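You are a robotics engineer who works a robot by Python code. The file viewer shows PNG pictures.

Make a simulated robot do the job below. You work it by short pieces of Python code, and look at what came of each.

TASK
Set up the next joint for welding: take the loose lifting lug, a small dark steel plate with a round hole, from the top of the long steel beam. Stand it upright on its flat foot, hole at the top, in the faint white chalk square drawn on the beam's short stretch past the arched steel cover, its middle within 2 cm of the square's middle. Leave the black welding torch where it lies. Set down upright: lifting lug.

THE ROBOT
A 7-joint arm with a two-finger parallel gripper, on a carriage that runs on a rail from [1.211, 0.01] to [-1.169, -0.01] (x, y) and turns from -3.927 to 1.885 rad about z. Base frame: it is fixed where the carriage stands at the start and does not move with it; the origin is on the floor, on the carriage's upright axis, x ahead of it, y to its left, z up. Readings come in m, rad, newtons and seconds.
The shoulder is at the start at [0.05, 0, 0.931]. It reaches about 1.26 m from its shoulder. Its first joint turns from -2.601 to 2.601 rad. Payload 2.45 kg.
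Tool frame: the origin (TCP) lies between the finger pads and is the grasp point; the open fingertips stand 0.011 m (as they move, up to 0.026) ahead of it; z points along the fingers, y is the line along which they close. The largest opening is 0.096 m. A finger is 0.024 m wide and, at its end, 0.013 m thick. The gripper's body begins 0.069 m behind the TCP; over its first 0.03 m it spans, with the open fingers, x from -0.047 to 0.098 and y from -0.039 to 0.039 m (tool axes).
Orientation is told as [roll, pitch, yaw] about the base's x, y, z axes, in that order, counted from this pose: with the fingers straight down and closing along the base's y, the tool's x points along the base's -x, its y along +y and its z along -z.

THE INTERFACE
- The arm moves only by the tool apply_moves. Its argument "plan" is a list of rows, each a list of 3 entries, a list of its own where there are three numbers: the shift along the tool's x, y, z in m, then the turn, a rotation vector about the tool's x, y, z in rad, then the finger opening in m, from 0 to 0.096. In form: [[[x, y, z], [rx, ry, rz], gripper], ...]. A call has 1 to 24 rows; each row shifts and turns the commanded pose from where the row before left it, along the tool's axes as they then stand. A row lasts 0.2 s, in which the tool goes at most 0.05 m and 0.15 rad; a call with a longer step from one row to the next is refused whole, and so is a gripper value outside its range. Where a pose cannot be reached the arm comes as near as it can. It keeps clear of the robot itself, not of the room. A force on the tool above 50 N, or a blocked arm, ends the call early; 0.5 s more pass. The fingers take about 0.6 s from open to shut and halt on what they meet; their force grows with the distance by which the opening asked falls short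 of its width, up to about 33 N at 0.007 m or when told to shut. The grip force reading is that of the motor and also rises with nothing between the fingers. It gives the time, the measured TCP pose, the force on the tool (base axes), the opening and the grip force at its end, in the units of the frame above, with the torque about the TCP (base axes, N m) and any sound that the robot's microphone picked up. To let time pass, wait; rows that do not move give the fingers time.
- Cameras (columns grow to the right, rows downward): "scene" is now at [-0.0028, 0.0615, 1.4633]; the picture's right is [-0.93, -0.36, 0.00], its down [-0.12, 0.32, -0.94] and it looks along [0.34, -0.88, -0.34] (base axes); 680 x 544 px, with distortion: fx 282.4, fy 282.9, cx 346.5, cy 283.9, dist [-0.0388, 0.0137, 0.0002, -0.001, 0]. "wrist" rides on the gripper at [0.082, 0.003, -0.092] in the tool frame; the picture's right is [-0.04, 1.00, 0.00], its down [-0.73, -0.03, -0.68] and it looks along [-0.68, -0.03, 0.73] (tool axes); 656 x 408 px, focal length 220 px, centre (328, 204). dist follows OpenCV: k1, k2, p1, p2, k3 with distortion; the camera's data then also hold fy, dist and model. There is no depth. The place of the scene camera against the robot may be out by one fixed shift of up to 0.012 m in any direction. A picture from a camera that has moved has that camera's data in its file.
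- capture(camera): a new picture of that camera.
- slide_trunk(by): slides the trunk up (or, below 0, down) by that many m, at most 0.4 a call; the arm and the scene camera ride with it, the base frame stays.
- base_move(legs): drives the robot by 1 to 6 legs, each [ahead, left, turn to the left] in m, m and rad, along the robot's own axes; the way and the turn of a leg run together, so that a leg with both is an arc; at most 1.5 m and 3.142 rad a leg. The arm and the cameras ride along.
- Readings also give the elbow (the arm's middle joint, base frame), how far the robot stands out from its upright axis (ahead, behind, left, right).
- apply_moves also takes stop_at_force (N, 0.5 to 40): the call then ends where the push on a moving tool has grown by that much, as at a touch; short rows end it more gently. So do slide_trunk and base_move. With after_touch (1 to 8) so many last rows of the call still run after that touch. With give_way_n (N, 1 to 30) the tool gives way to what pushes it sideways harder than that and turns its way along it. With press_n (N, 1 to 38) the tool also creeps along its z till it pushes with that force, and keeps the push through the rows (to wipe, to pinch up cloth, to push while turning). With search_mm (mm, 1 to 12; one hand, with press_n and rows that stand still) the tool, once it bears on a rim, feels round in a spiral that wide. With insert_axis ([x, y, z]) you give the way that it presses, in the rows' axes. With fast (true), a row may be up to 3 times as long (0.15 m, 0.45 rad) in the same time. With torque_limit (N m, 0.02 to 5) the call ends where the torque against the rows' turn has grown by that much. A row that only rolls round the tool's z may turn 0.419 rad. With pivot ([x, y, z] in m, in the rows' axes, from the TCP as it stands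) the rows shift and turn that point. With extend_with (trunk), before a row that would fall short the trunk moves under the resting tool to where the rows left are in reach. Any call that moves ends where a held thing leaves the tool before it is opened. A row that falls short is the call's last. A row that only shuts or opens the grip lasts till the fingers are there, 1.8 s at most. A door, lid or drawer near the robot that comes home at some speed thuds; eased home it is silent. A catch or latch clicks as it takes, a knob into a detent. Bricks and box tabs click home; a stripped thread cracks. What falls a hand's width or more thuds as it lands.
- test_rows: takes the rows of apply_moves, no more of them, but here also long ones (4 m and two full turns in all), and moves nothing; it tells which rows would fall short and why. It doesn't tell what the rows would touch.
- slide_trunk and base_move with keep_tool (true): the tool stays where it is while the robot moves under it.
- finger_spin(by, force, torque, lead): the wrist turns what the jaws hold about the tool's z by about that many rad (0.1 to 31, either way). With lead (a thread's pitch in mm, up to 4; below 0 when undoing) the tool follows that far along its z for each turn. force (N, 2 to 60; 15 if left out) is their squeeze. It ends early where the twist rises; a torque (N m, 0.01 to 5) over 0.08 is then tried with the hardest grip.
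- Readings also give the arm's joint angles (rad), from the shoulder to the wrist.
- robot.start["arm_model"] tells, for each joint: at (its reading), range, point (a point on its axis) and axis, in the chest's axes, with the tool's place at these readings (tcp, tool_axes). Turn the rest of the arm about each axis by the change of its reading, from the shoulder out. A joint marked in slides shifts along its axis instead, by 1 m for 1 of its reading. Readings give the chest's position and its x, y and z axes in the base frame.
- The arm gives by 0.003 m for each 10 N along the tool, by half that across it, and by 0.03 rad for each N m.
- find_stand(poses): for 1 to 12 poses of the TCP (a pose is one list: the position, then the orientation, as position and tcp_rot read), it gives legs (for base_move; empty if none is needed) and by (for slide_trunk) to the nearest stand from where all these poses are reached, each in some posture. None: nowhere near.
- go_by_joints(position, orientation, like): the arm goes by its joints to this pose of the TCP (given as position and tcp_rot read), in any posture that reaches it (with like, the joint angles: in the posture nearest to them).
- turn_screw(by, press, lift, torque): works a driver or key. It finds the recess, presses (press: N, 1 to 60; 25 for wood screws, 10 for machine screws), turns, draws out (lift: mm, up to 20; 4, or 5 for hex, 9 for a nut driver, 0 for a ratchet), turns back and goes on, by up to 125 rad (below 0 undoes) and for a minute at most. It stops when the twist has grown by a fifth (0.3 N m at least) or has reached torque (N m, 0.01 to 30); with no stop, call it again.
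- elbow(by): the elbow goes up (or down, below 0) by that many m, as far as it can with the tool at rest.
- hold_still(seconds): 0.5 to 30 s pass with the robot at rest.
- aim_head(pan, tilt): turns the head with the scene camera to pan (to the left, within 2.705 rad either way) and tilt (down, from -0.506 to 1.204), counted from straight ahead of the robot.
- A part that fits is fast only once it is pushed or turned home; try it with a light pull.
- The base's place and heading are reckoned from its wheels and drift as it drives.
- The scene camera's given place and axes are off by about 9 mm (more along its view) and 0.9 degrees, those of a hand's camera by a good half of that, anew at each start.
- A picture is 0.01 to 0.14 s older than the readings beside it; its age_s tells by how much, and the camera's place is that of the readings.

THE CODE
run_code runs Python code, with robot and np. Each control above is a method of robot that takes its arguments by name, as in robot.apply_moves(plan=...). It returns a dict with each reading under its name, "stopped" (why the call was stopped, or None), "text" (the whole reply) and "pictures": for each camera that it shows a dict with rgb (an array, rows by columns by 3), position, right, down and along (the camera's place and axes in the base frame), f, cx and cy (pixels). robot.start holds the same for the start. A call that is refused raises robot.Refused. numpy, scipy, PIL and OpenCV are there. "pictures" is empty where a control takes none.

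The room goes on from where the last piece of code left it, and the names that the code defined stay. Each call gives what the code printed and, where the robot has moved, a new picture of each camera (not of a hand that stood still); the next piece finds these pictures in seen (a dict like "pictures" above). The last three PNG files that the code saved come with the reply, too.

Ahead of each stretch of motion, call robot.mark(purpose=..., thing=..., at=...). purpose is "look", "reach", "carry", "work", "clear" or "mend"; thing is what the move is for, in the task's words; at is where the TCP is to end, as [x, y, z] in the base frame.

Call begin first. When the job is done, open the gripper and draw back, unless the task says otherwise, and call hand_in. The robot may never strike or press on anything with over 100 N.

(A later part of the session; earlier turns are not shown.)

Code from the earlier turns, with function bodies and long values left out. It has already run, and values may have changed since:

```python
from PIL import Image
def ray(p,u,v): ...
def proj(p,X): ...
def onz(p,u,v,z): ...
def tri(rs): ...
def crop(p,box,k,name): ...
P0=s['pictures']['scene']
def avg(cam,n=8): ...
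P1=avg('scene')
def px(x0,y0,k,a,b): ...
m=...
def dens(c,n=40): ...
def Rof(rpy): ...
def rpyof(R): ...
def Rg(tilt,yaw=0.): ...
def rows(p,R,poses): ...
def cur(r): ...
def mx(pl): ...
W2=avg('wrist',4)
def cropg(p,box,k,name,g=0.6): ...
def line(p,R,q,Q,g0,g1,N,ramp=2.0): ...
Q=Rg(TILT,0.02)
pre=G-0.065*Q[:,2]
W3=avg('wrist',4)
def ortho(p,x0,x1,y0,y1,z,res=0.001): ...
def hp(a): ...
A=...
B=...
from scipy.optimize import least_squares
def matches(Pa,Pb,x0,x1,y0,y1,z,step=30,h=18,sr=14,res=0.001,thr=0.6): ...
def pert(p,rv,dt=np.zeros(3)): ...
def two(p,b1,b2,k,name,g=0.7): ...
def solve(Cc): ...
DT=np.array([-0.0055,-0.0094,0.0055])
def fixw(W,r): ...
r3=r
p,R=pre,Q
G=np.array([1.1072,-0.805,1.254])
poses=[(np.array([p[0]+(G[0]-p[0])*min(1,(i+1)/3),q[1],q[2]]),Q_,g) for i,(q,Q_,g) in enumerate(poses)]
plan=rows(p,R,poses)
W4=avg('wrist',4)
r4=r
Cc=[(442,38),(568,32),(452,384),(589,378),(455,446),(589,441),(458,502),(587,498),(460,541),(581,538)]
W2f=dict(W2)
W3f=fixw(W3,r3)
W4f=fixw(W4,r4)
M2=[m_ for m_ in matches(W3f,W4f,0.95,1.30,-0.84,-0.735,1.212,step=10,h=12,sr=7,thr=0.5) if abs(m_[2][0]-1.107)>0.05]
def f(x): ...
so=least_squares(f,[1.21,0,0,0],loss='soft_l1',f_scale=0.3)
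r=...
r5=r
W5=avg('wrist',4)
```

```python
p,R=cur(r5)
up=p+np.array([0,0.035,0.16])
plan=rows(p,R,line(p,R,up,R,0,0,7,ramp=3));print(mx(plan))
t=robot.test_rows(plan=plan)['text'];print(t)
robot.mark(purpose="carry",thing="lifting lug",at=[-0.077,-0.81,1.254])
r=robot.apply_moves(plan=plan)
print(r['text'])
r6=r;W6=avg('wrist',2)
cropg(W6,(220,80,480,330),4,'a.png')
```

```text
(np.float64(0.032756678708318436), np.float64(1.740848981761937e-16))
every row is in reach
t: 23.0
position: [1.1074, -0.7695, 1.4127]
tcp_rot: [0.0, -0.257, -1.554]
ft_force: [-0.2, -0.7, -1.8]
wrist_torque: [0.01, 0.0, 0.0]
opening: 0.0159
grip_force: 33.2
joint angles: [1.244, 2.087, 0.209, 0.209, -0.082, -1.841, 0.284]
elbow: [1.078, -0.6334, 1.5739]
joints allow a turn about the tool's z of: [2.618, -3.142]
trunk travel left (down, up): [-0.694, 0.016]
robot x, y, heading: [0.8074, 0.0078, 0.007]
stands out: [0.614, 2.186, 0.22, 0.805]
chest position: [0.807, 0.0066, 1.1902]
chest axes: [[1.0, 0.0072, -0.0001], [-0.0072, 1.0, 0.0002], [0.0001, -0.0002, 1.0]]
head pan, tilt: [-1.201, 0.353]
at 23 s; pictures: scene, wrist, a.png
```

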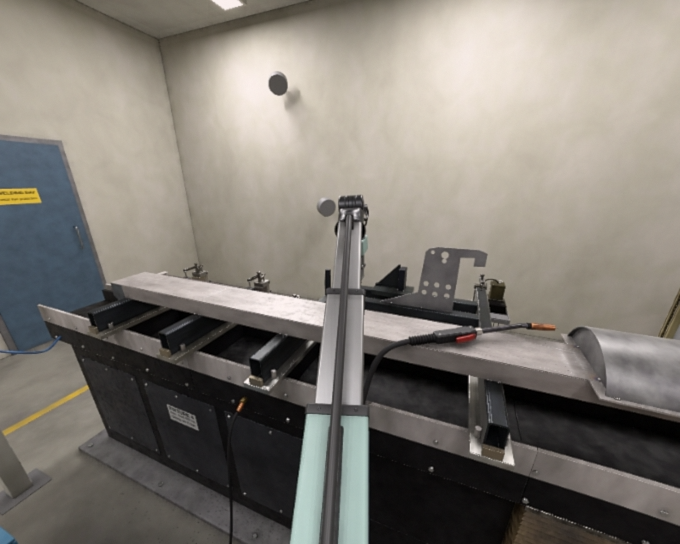

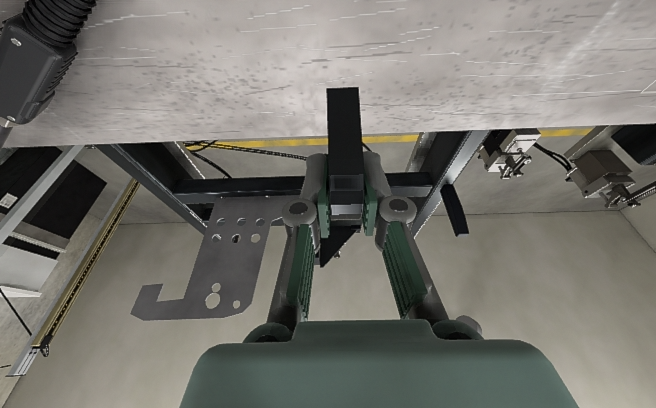

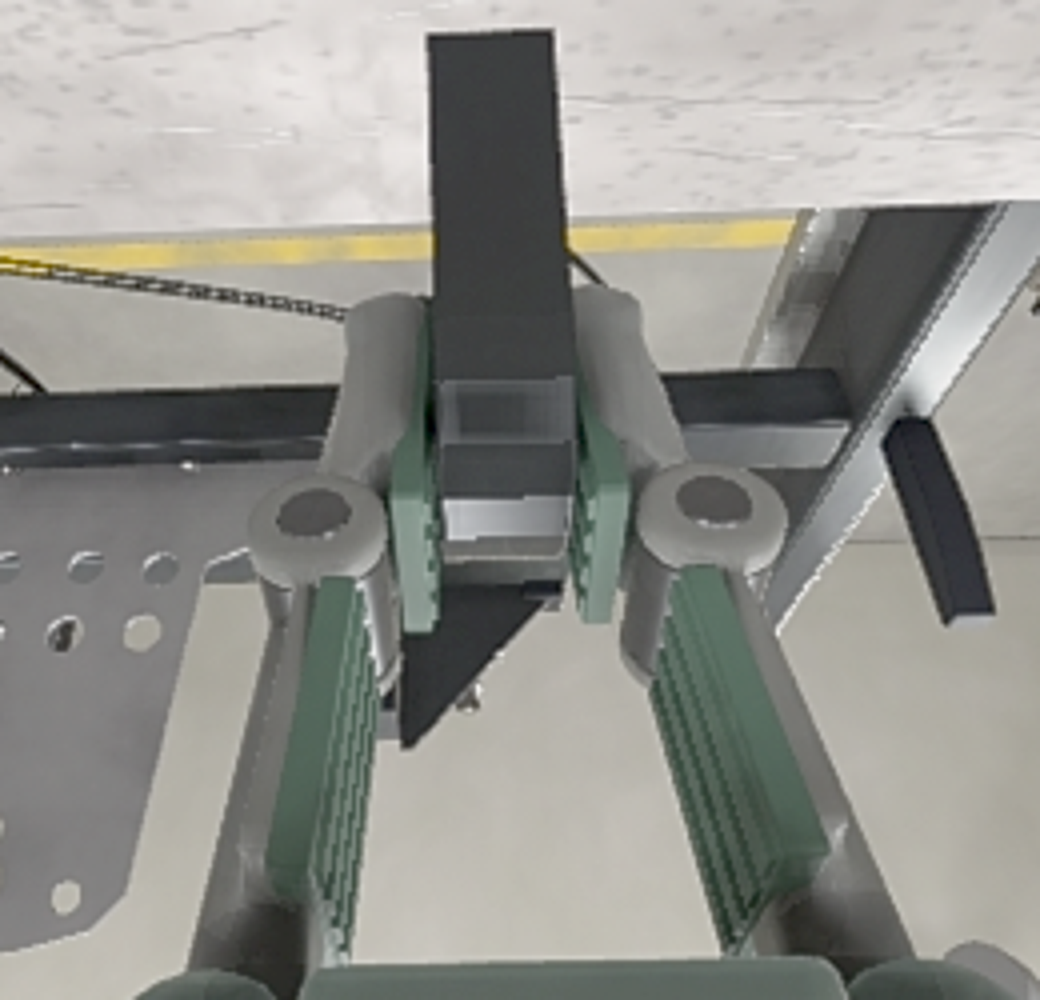

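```python
robot.mark(purpose="carry",thing="lifting lug",at=[-0.077,-0.78,1.41])
r=robot.base_move(legs=[[-1.185,0,0]])
print(r['text'])
r7=r;W7=fixw(avg('wrist',4),r7);P7=avg('scene',4)
crop(W7,(220,0,460,160),6,'a.png')
```

```text
t: 29.0
position: [-0.0698, -0.7808, 1.4137]
tcp_rot: [0.0, -0.256, -1.557]
ft_force: [1.1, 0.4, -2.4]
wrist_torque: [-0.01, 0.03, 0.0]
opening: 0.0159
grip_force: 33.3
joint angles: [1.244, 2.087, 0.209, 0.209, -0.082, -1.841, 0.284]
elbow: [-0.098, -0.6418, 1.5707]
trunk travel left (down, up): [-0.694, 0.016]
robot x, y, heading: [-0.368, -0.0007, 0.005]
stands out: [1.789, 1.012, 0.22, 0.804]
chest position: [-0.3664, -0.0033, 1.1888]
chest axes: [[1.0, 0.0035, -0.0004], [-0.0035, 1.0, 0.0002], [0.0004, -0.0002, 1.0]]
head pan, tilt: [-1.201, 0.353]
at 29 s; pictures: scene, wrist, a.png
```

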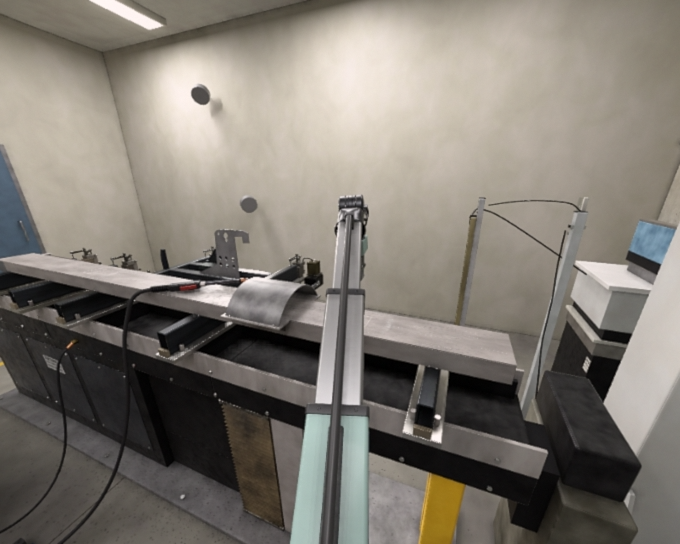

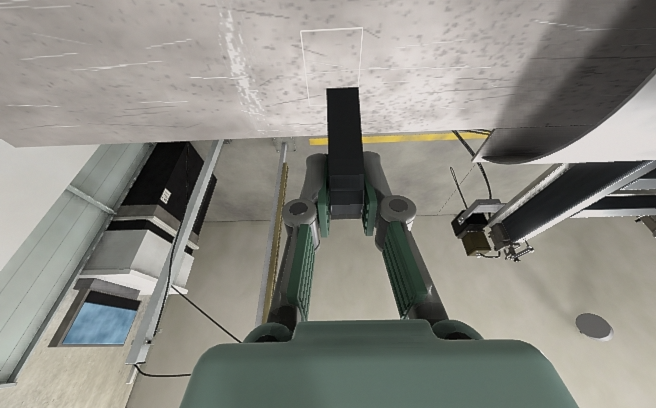

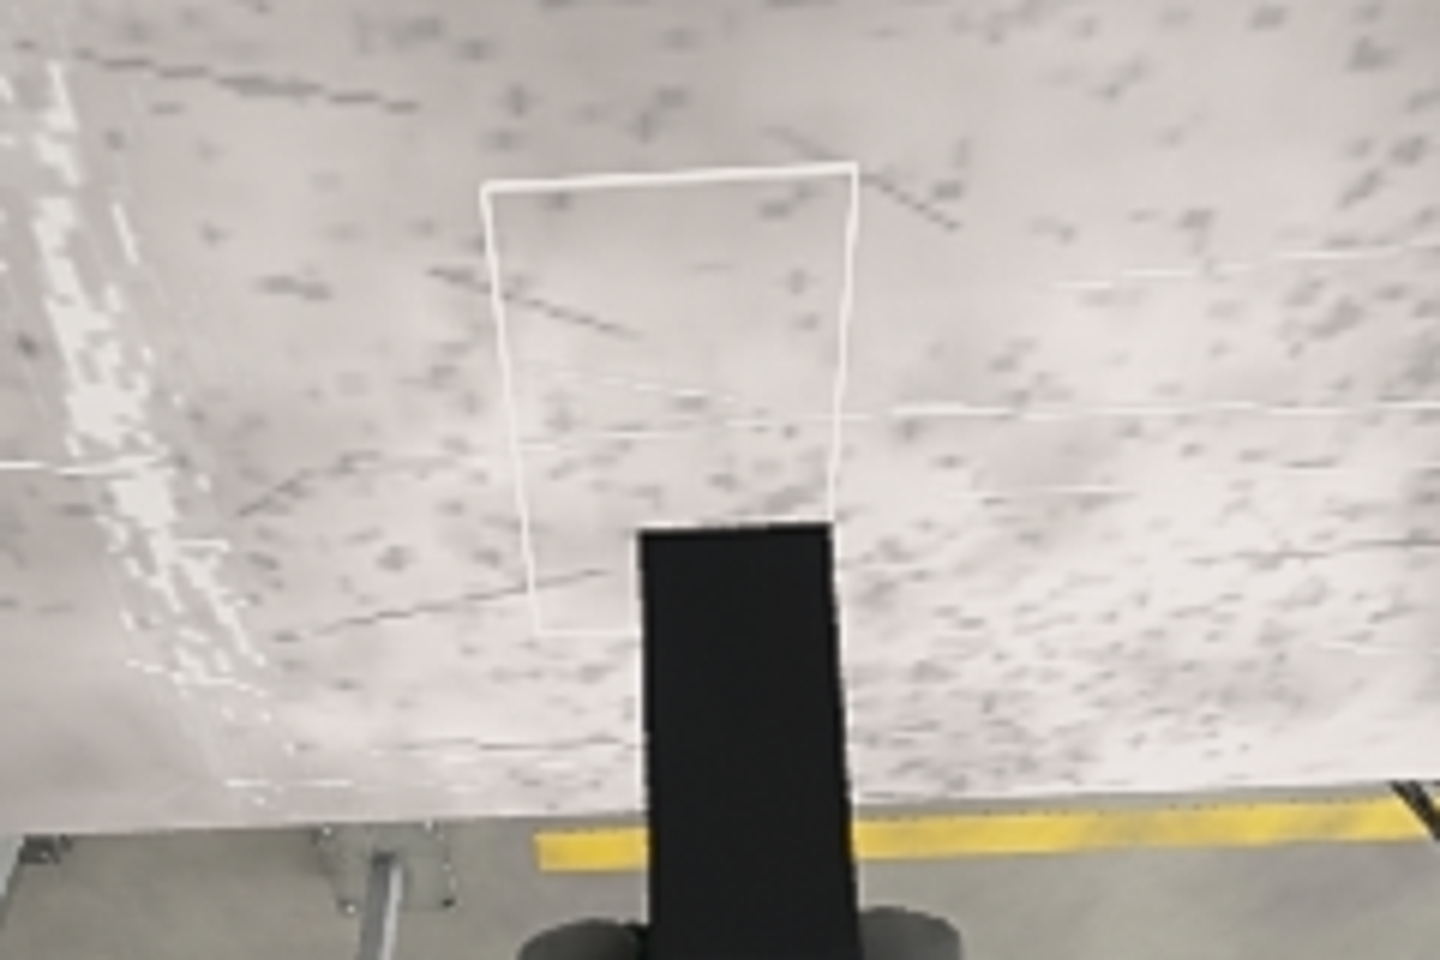

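```python
ZB=1.2145
cs=[onz(W7,*px(220,0,6,a,b),ZB) for a,b in [(486,188),(854,168),(538,633),(830,520)]]
for c in cs: print(c)
ctr=(cs[1]+cs[2])/2;print('centre',ctr)
e=[onz(W7,*px(220,0,6,a,b),ZB) for a,b in [(0,834),(1380,783)]];print(e,np.arctan2(*(e[1]-e[0])[[1,0]]))
print('sq yaw',np.arctan2(*(cs[1]-cs[0])[[1,0]]),np.arctan2(*(cs[0]-cs[2])[[1,0]])-np.pi/2)
Image.fromarray(ortho(W7,-0.4,0.3,-0.95,-0.7,ZB)).resize((1400,500)).save('a.png')
```

```text
[-0.1032 -0.7751  1.2145]
[-0.0422 -0.7741  1.2145]
[-0.1025 -0.8559  1.2145]
[-0.0409 -0.8329  1.2145]
centre [-0.0723 -0.815   1.2145]
[array([-0.2437, -0.9068,  1.2145]), array([ 0.1001, -0.9025,  1.2145])] 0.012691776197153374
sq yaw 0.0162104548262885 0.009234780206133664
at 29 s; pictures: a.png
```

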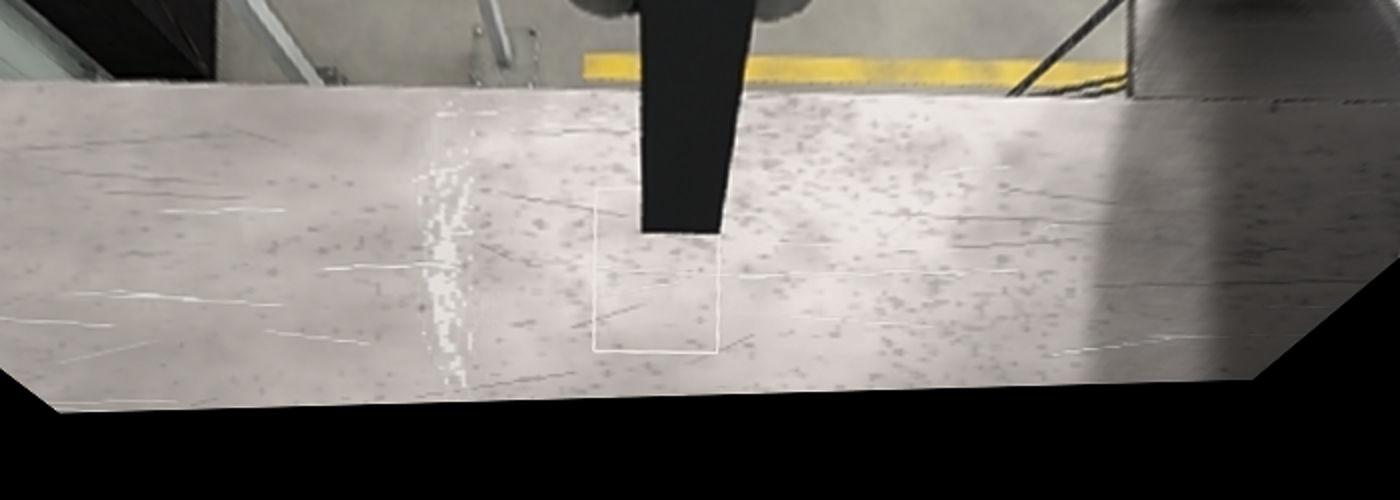

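```python
p,R=cur(r7)
T=np.array([-0.072,-0.816,1.2534])
plan=rows(p,R,line(p,R,T+[0,0,0.016],R,0,0,7,ramp=3));print(mx(plan))
robot.mark(purpose="carry",thing="lifting lug",at=T.tolist())
r=robot.apply_moves(plan=plan)
print(r['text'])
r8=r;W8=fixw(avg('wrist',4),r8)
crop(W8,(220,20,460,200),6,'a.png')
```

```text
(np.float64(0.029709506895941692), np.float64(1.4103766974205098e-17))
t: 30.9
position: [-0.0737, -0.8147, 1.2689]
tcp_rot: [0.0, -0.256, -1.557]
ft_force: [0.5, -0.4, -2.3]
wrist_torque: [-0.03, -0.02, -0.02]
opening: 0.0159
grip_force: 32.8
joint angles: [1.264, 1.92, 0.194, 0.194, -0.075, -1.674, 0.281]
elbow: [-0.1061, -0.6682, 1.4429]
joints allow a turn about the tool's z of: [2.618, -3.142]
trunk travel left (down, up): [-0.694, 0.016]
robot x, y, heading: [-0.3683, -0.0007, 0.005]
stands out: [1.789, 1.012, 0.22, 0.839]
chest position: [-0.3682, -0.0027, 1.1898]
chest axes: [[1.0, 0.0035, -0.0001], [-0.0035, 1.0, 0.0002], [0.0001, -0.0002, 1.0]]
head pan, tilt: [-1.201, 0.353]
at 31 s; pictures: scene, wrist, a.png
```

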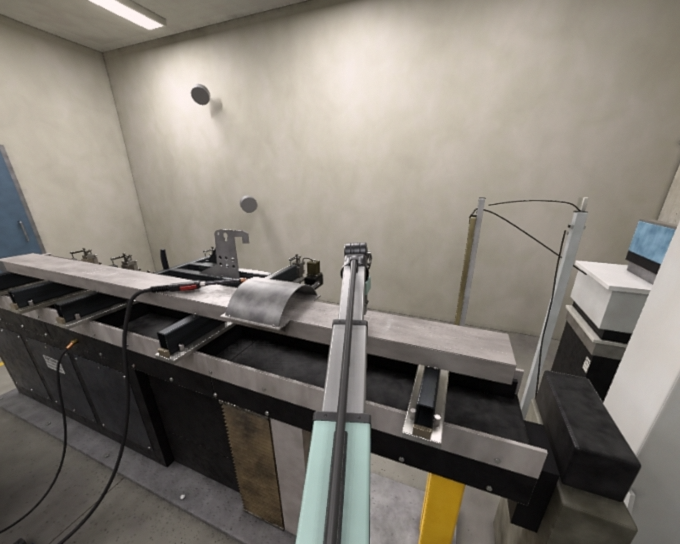

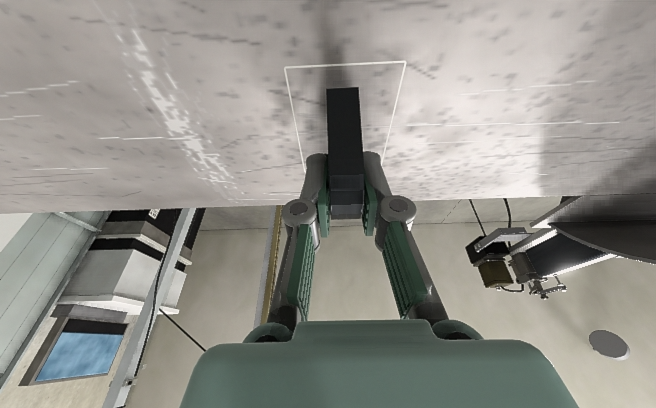

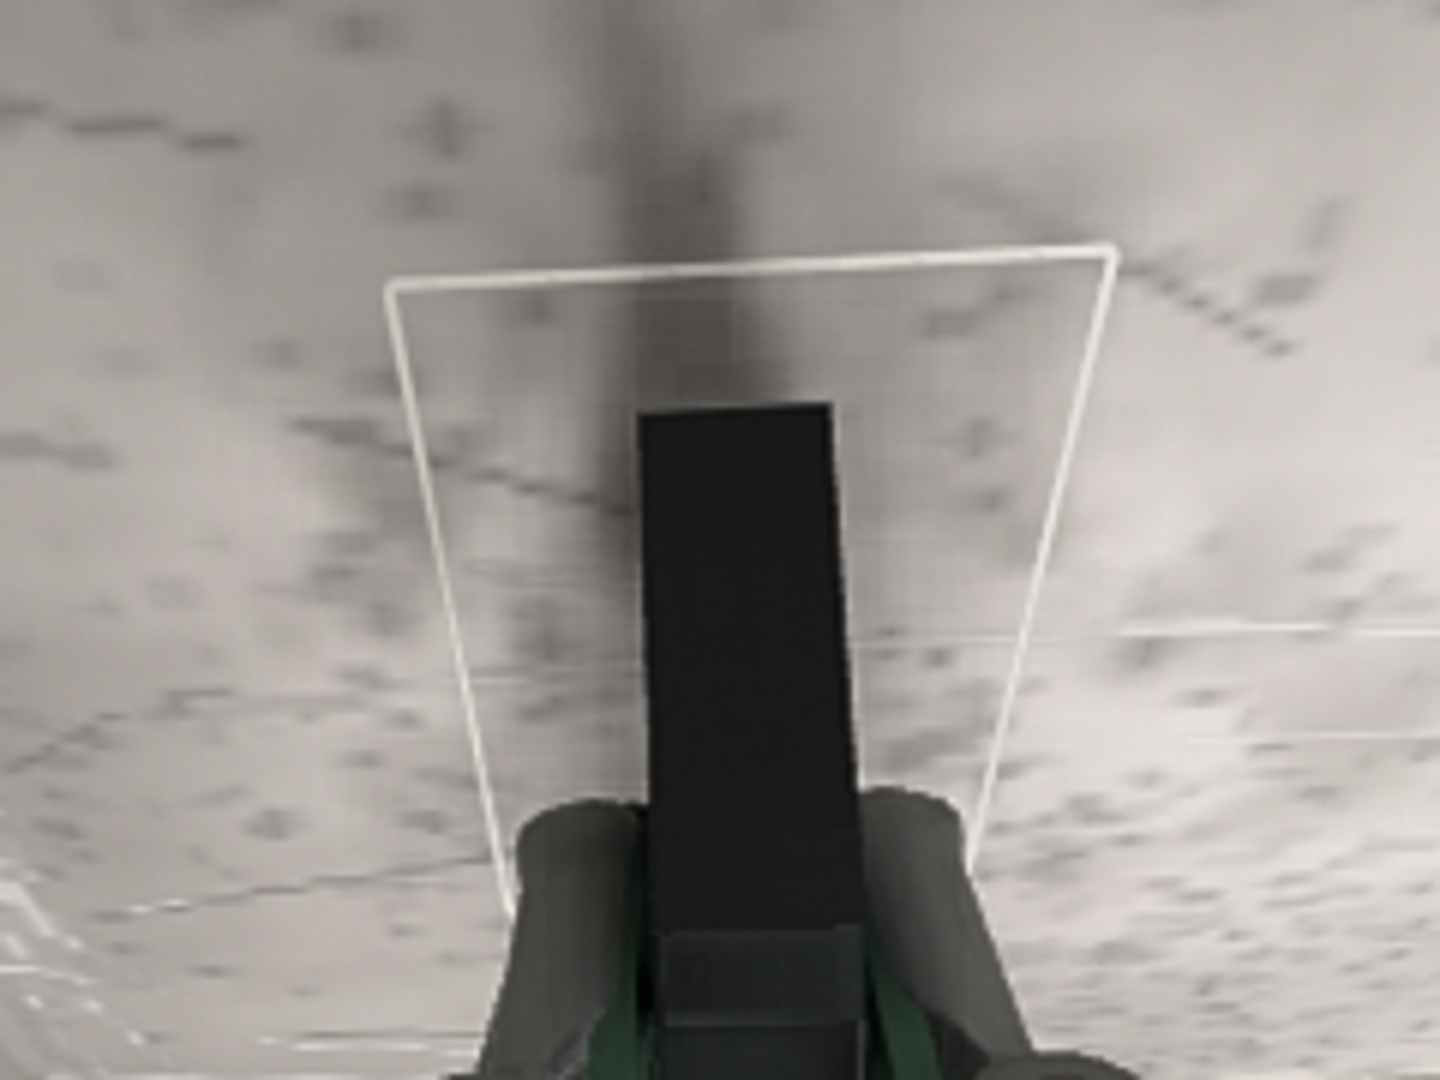

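```python
n=[onz(W8,*px(220,20,6,a,b),ZB) for a,b in [(390,289),(1112,250)]];print(n)
print(tri([ray(W7,*px(220,0,6,486,188)),ray(W8,*px(220,20,6,390,289))]),tri([ray(W7,*px(220,0,6,854,168)),ray(W8,*px(220,20,6,1112,250))]))
c2=(n[0]+n[1])/2+np.array([0.0005,-0.0405,0]);print('centre',c2)
p,R=cur(r8)
d=c2[:2]+[0.0006,-0.001]-p[:2];print('offset',d)
assert np.linalg.norm(d)<0.008
poses=[(p+np.r_[d*min(1,(i+1)/2),-0.003*(i+1)],R,0) for i in range(7)]
robot.mark(purpose="carry",thing="lifting lug",at=[float(p[0]+d[0]),float(p[1]+d[1]),1.2534])
r=robot.apply_moves(plan=rows(p,R,poses),stop_at_force=3)
print(r['text'])
r9=r;W9=fixw(avg('wrist',4),r9)
crop(W9,(220,20,460,240),5,'a.png')
```

```text
[array([-0.103 , -0.7744,  1.2145]), array([-0.042 , -0.7732,  1.2145])]
(array([-0.1038, -0.7767,  1.2097]), [np.float64(9.043156283847586e-05), np.float64(9.043156283857021e-05)]) (array([-0.0418, -0.7742,  1.2132]), [np.float64(0.00041246393048431396), np.float64(0.00041246393048427216)])
centre [-0.072  -0.8143  1.2145]
offset [ 0.0023 -0.0006]
t: 32.9
position: [-0.0714, -0.8155, 1.2537]
tcp_rot: [0.0, -0.256, -1.557]
ft_force: [-0.3, 0.1, -1.7]
wrist_torque: [-0.02, -0.01, -0.05]
opening: 0.0159
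grip_force: 33.0
joint angles: [1.26, 1.902, 0.192, 0.192, -0.075, -1.656, 0.284]
elbow: [-0.1023, -0.673, 1.4308]
joints allow a turn about the tool's z of: [2.618, -3.142]
trunk travel left (down, up): [-0.694, 0.016]
robot x, y, heading: [-0.3683, -0.0007, 0.005]
stands out: [1.789, 1.012, 0.22, 0.84]
chest position: [-0.3682, -0.0026, 1.1898]
chest axes: [[1.0, 0.0035, -0.0001], [-0.0035, 1.0, 0.0001], [0.0001, -0.0001, 1.0]]
head pan, tilt: [-1.201, 0.353]
stopped in row 7: the force on the tool changed by as much as was asked; the commanded pose now lies on the row's line, as far along as the tool got
at 33 s; pictures: scene, wrist, a.png
```

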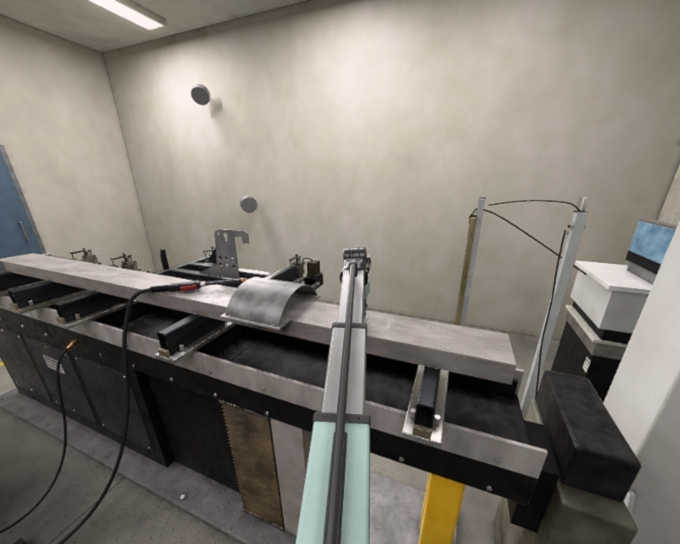

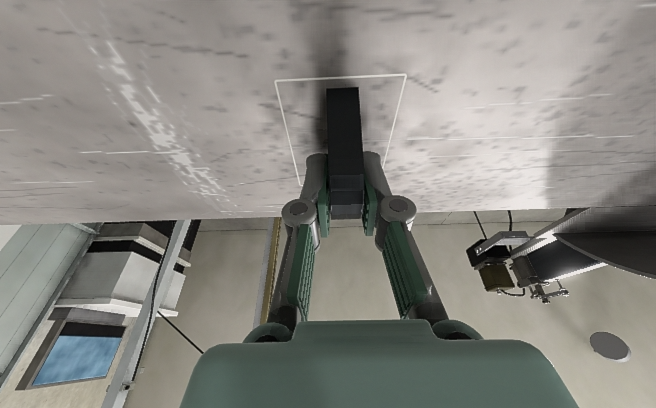

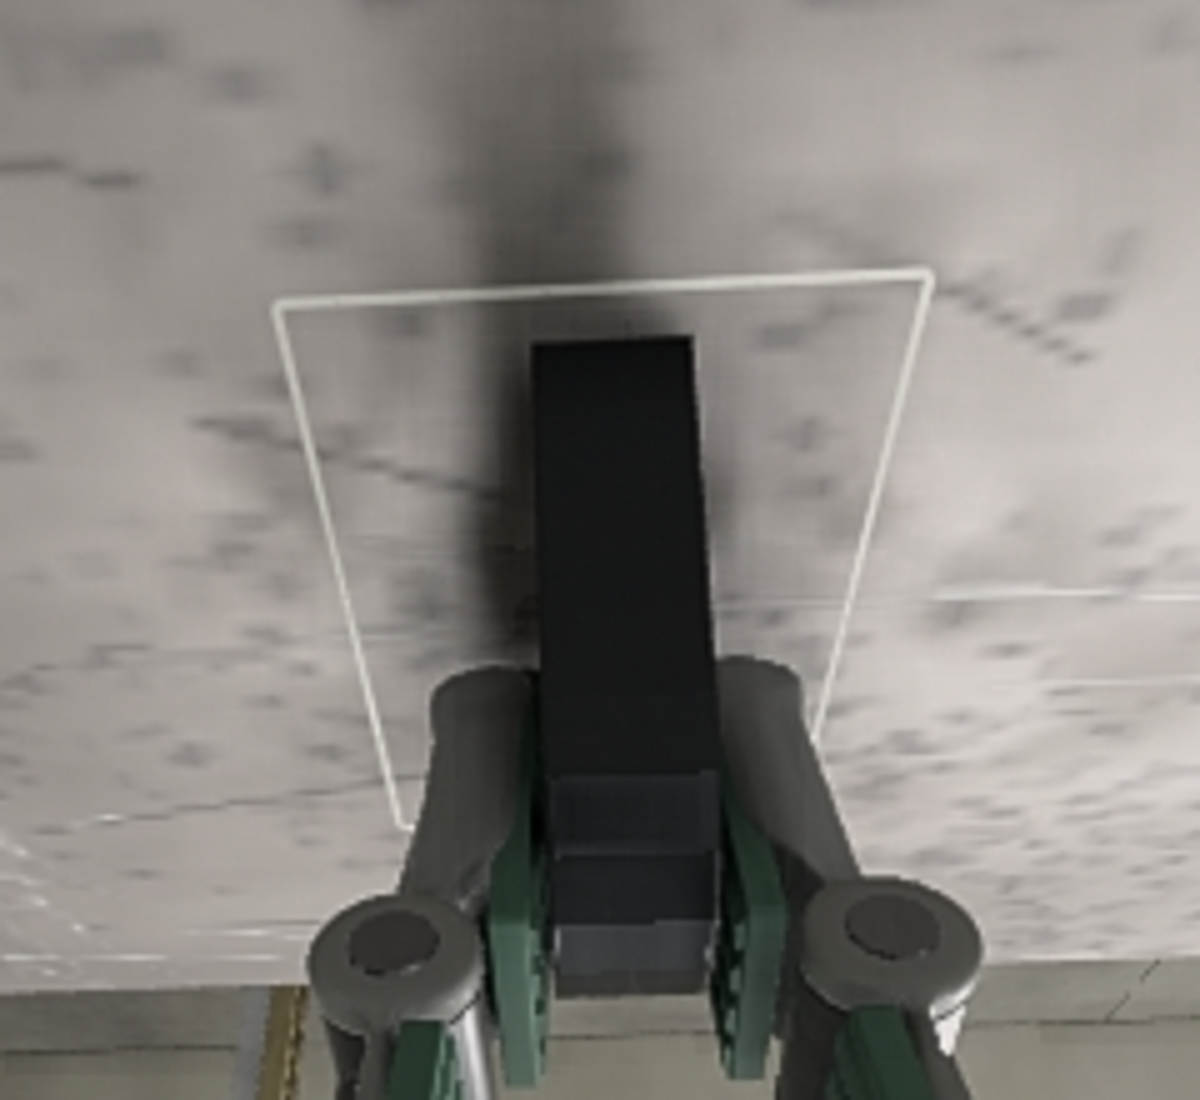

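```python
p,R=cur(r9)
q=p+[0,0,-0.0006]
back=q+np.array([0,0.06,0.165])
robot.mark(purpose="clear",thing="lifting lug",at=back.tolist())
r=robot.apply_moves(plan=rows(p,R,[(q,R,0.0),(q,R,0.024),(q,R,0.05)]))
print(r['text'])
assert r['stopped'] is None and r['opening']>0.04
r=robot.apply_moves(plan=rows(q,R,line(q,R,back,R,0.05,0.08,7,ramp=3)))
print(r['text'])
r10=r;W10=fixw(avg('wrist',4),r10);P10=avg('scene',4)
crop(W10,(250,10,420,160),7,'a.png')
```

```text
t: 33.9
position: [-0.0712, -0.8148, 1.2547]
tcp_rot: [0.0, -0.256, -1.559]
ft_force: [-0.9, -0.6, 0.0]
mean force: [-0.16, -0.15, 0.16]
wrist_torque: [0.02, 0.02, 0.0]
opening: 0.0506
grip_force: 0.0
joint angles: [1.26, 1.902, 0.192, 0.192, -0.075, -1.656, 0.284]
elbow: [-0.1023, -0.673, 1.4308]
joints allow a turn about the tool's z of: [2.618, -3.142]
trunk travel left (down, up): [-0.694, 0.016]
robot x, y, heading: [-0.3683, -0.0007, 0.005]
stands out: [1.789, 1.012, 0.22, 0.839]
chest position: [-0.3683, -0.0025, 1.1898]
chest axes: [[1.0, 0.0035, 0.0], [-0.0035, 1.0, 0.0], [0.0, 0.0, 1.0]]
head pan, tilt: [-1.201, 0.353]
t: 36.3
position: [-0.0704, -0.7563, 1.4184]
tcp_rot: [0.002, -0.261, -1.558]
ft_force: [0.1, 0.5, 0.0]
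wrist_torque: [-0.01, 0.0, 0.0]
opening: 0.0803
grip_force: 0.1
joint angles: [1.234, 2.105, 0.201, 0.201, -0.084, -1.857, 0.293]
elbow: [-0.0959, -0.6185, 1.5757]
joints allow a turn about the tool's z of: [2.618, -3.142]
trunk travel left (down, up): [-0.694, 0.016]
robot x, y, heading: [-0.3683, -0.0007, 0.005]
stands out: [1.789, 1.012, 0.22, 0.78]
chest position: [-0.3683, -0.0025, 1.1898]
chest axes: [[1.0, 0.0035, 0.0], [-0.0035, 1.0, 0.0], [0.0, 0.0, 1.0]]
head pan, tilt: [-1.201, 0.353]
at 36 s; pictures: scene, wrist, a.png
```

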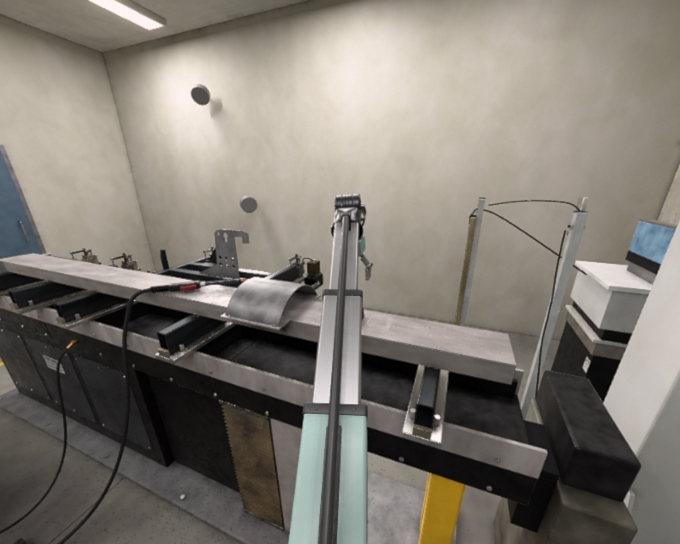

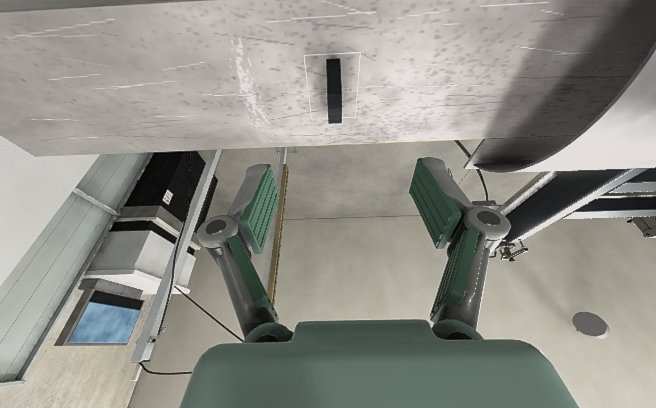

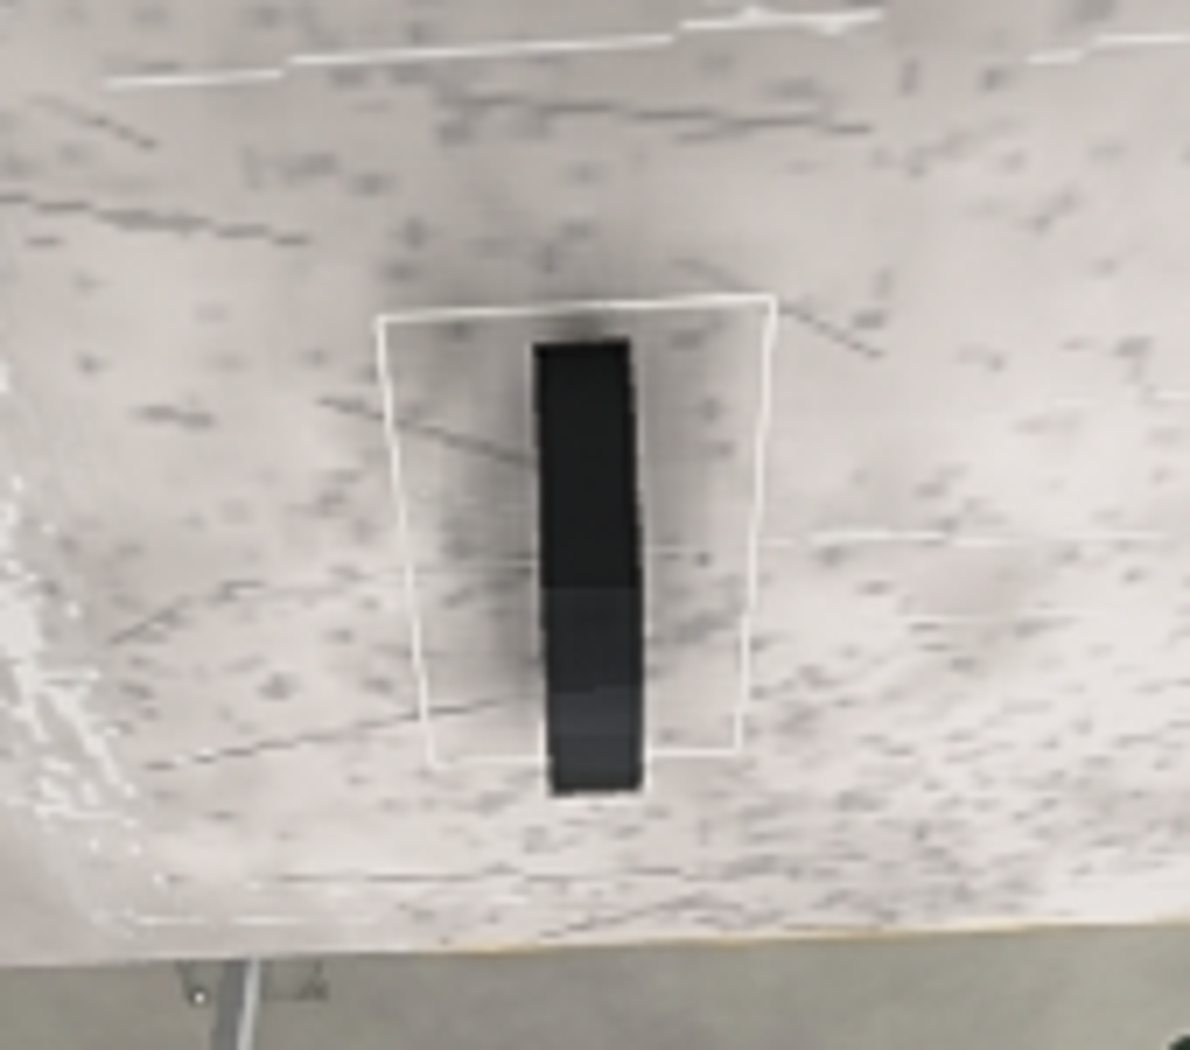

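```python
sq=np.array([onz(W10,*px(250,10,7,a,b),ZB) for a,b in [(380,320),(773,298),(738,750),(432,764)]])
ft=np.array([onz(W10,*px(250,10,7,a,b),ZB) for a,b in [(533,344),(630,338)]])
print(sq,sq.mean(0));lc=ft.mean(0)+[0.0005,-0.035,0];print(ft,lc,'offset',lc-sq.mean(0))
for k in('torch tip','torch rear'):
    X=tri([ray(P0,*m[k][0]),ray(P1,*m[k][1])])[0];print(k,proj(P10,X))
crop(P10,(110,250,330,340),6,'a.png')
```

```text
[[-0.1035 -0.7755  1.2145]
 [-0.0422 -0.7744  1.2145]
 [-0.0414 -0.8549  1.2145]
 [-0.1026 -0.856   1.2145]] [-0.0724 -0.8152  1.2145]
[[-0.0797 -0.7797  1.2145]
 [-0.0643 -0.7793  1.2145]] [-0.0715 -0.8145  1.2145] offset [0.0009 0.0007 0.    ]
torch tip [[240.7503 280.5638]]
torch rear [[150.7169 289.383 ]]
at 36 s; pictures: a.png
```

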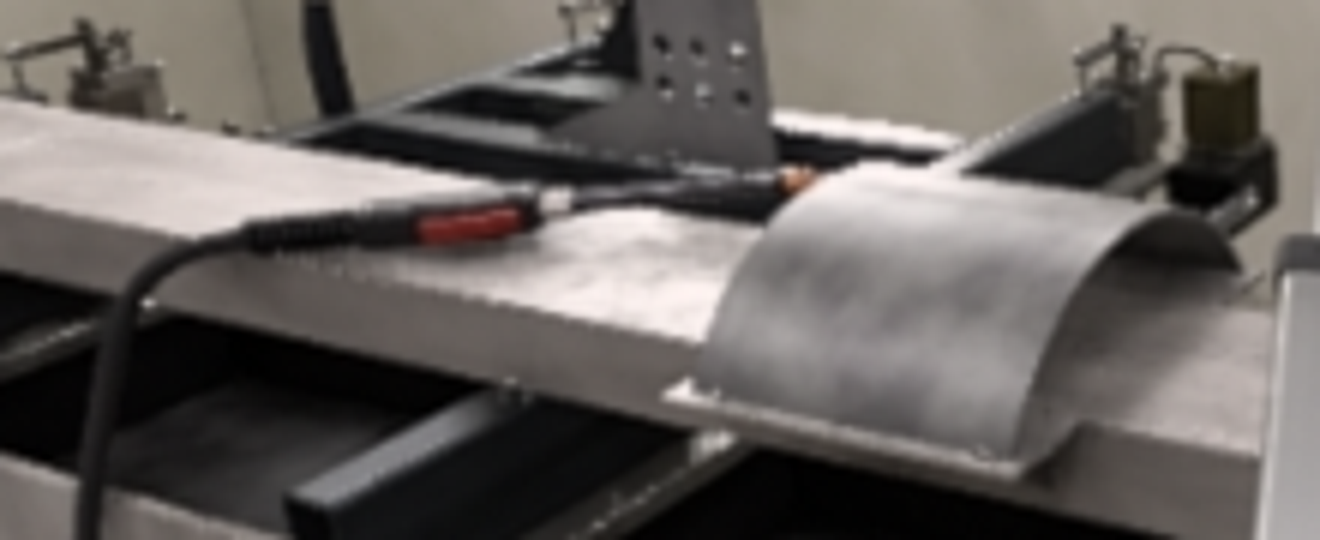

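Request:
hand_in()

```text
Handed in.
```

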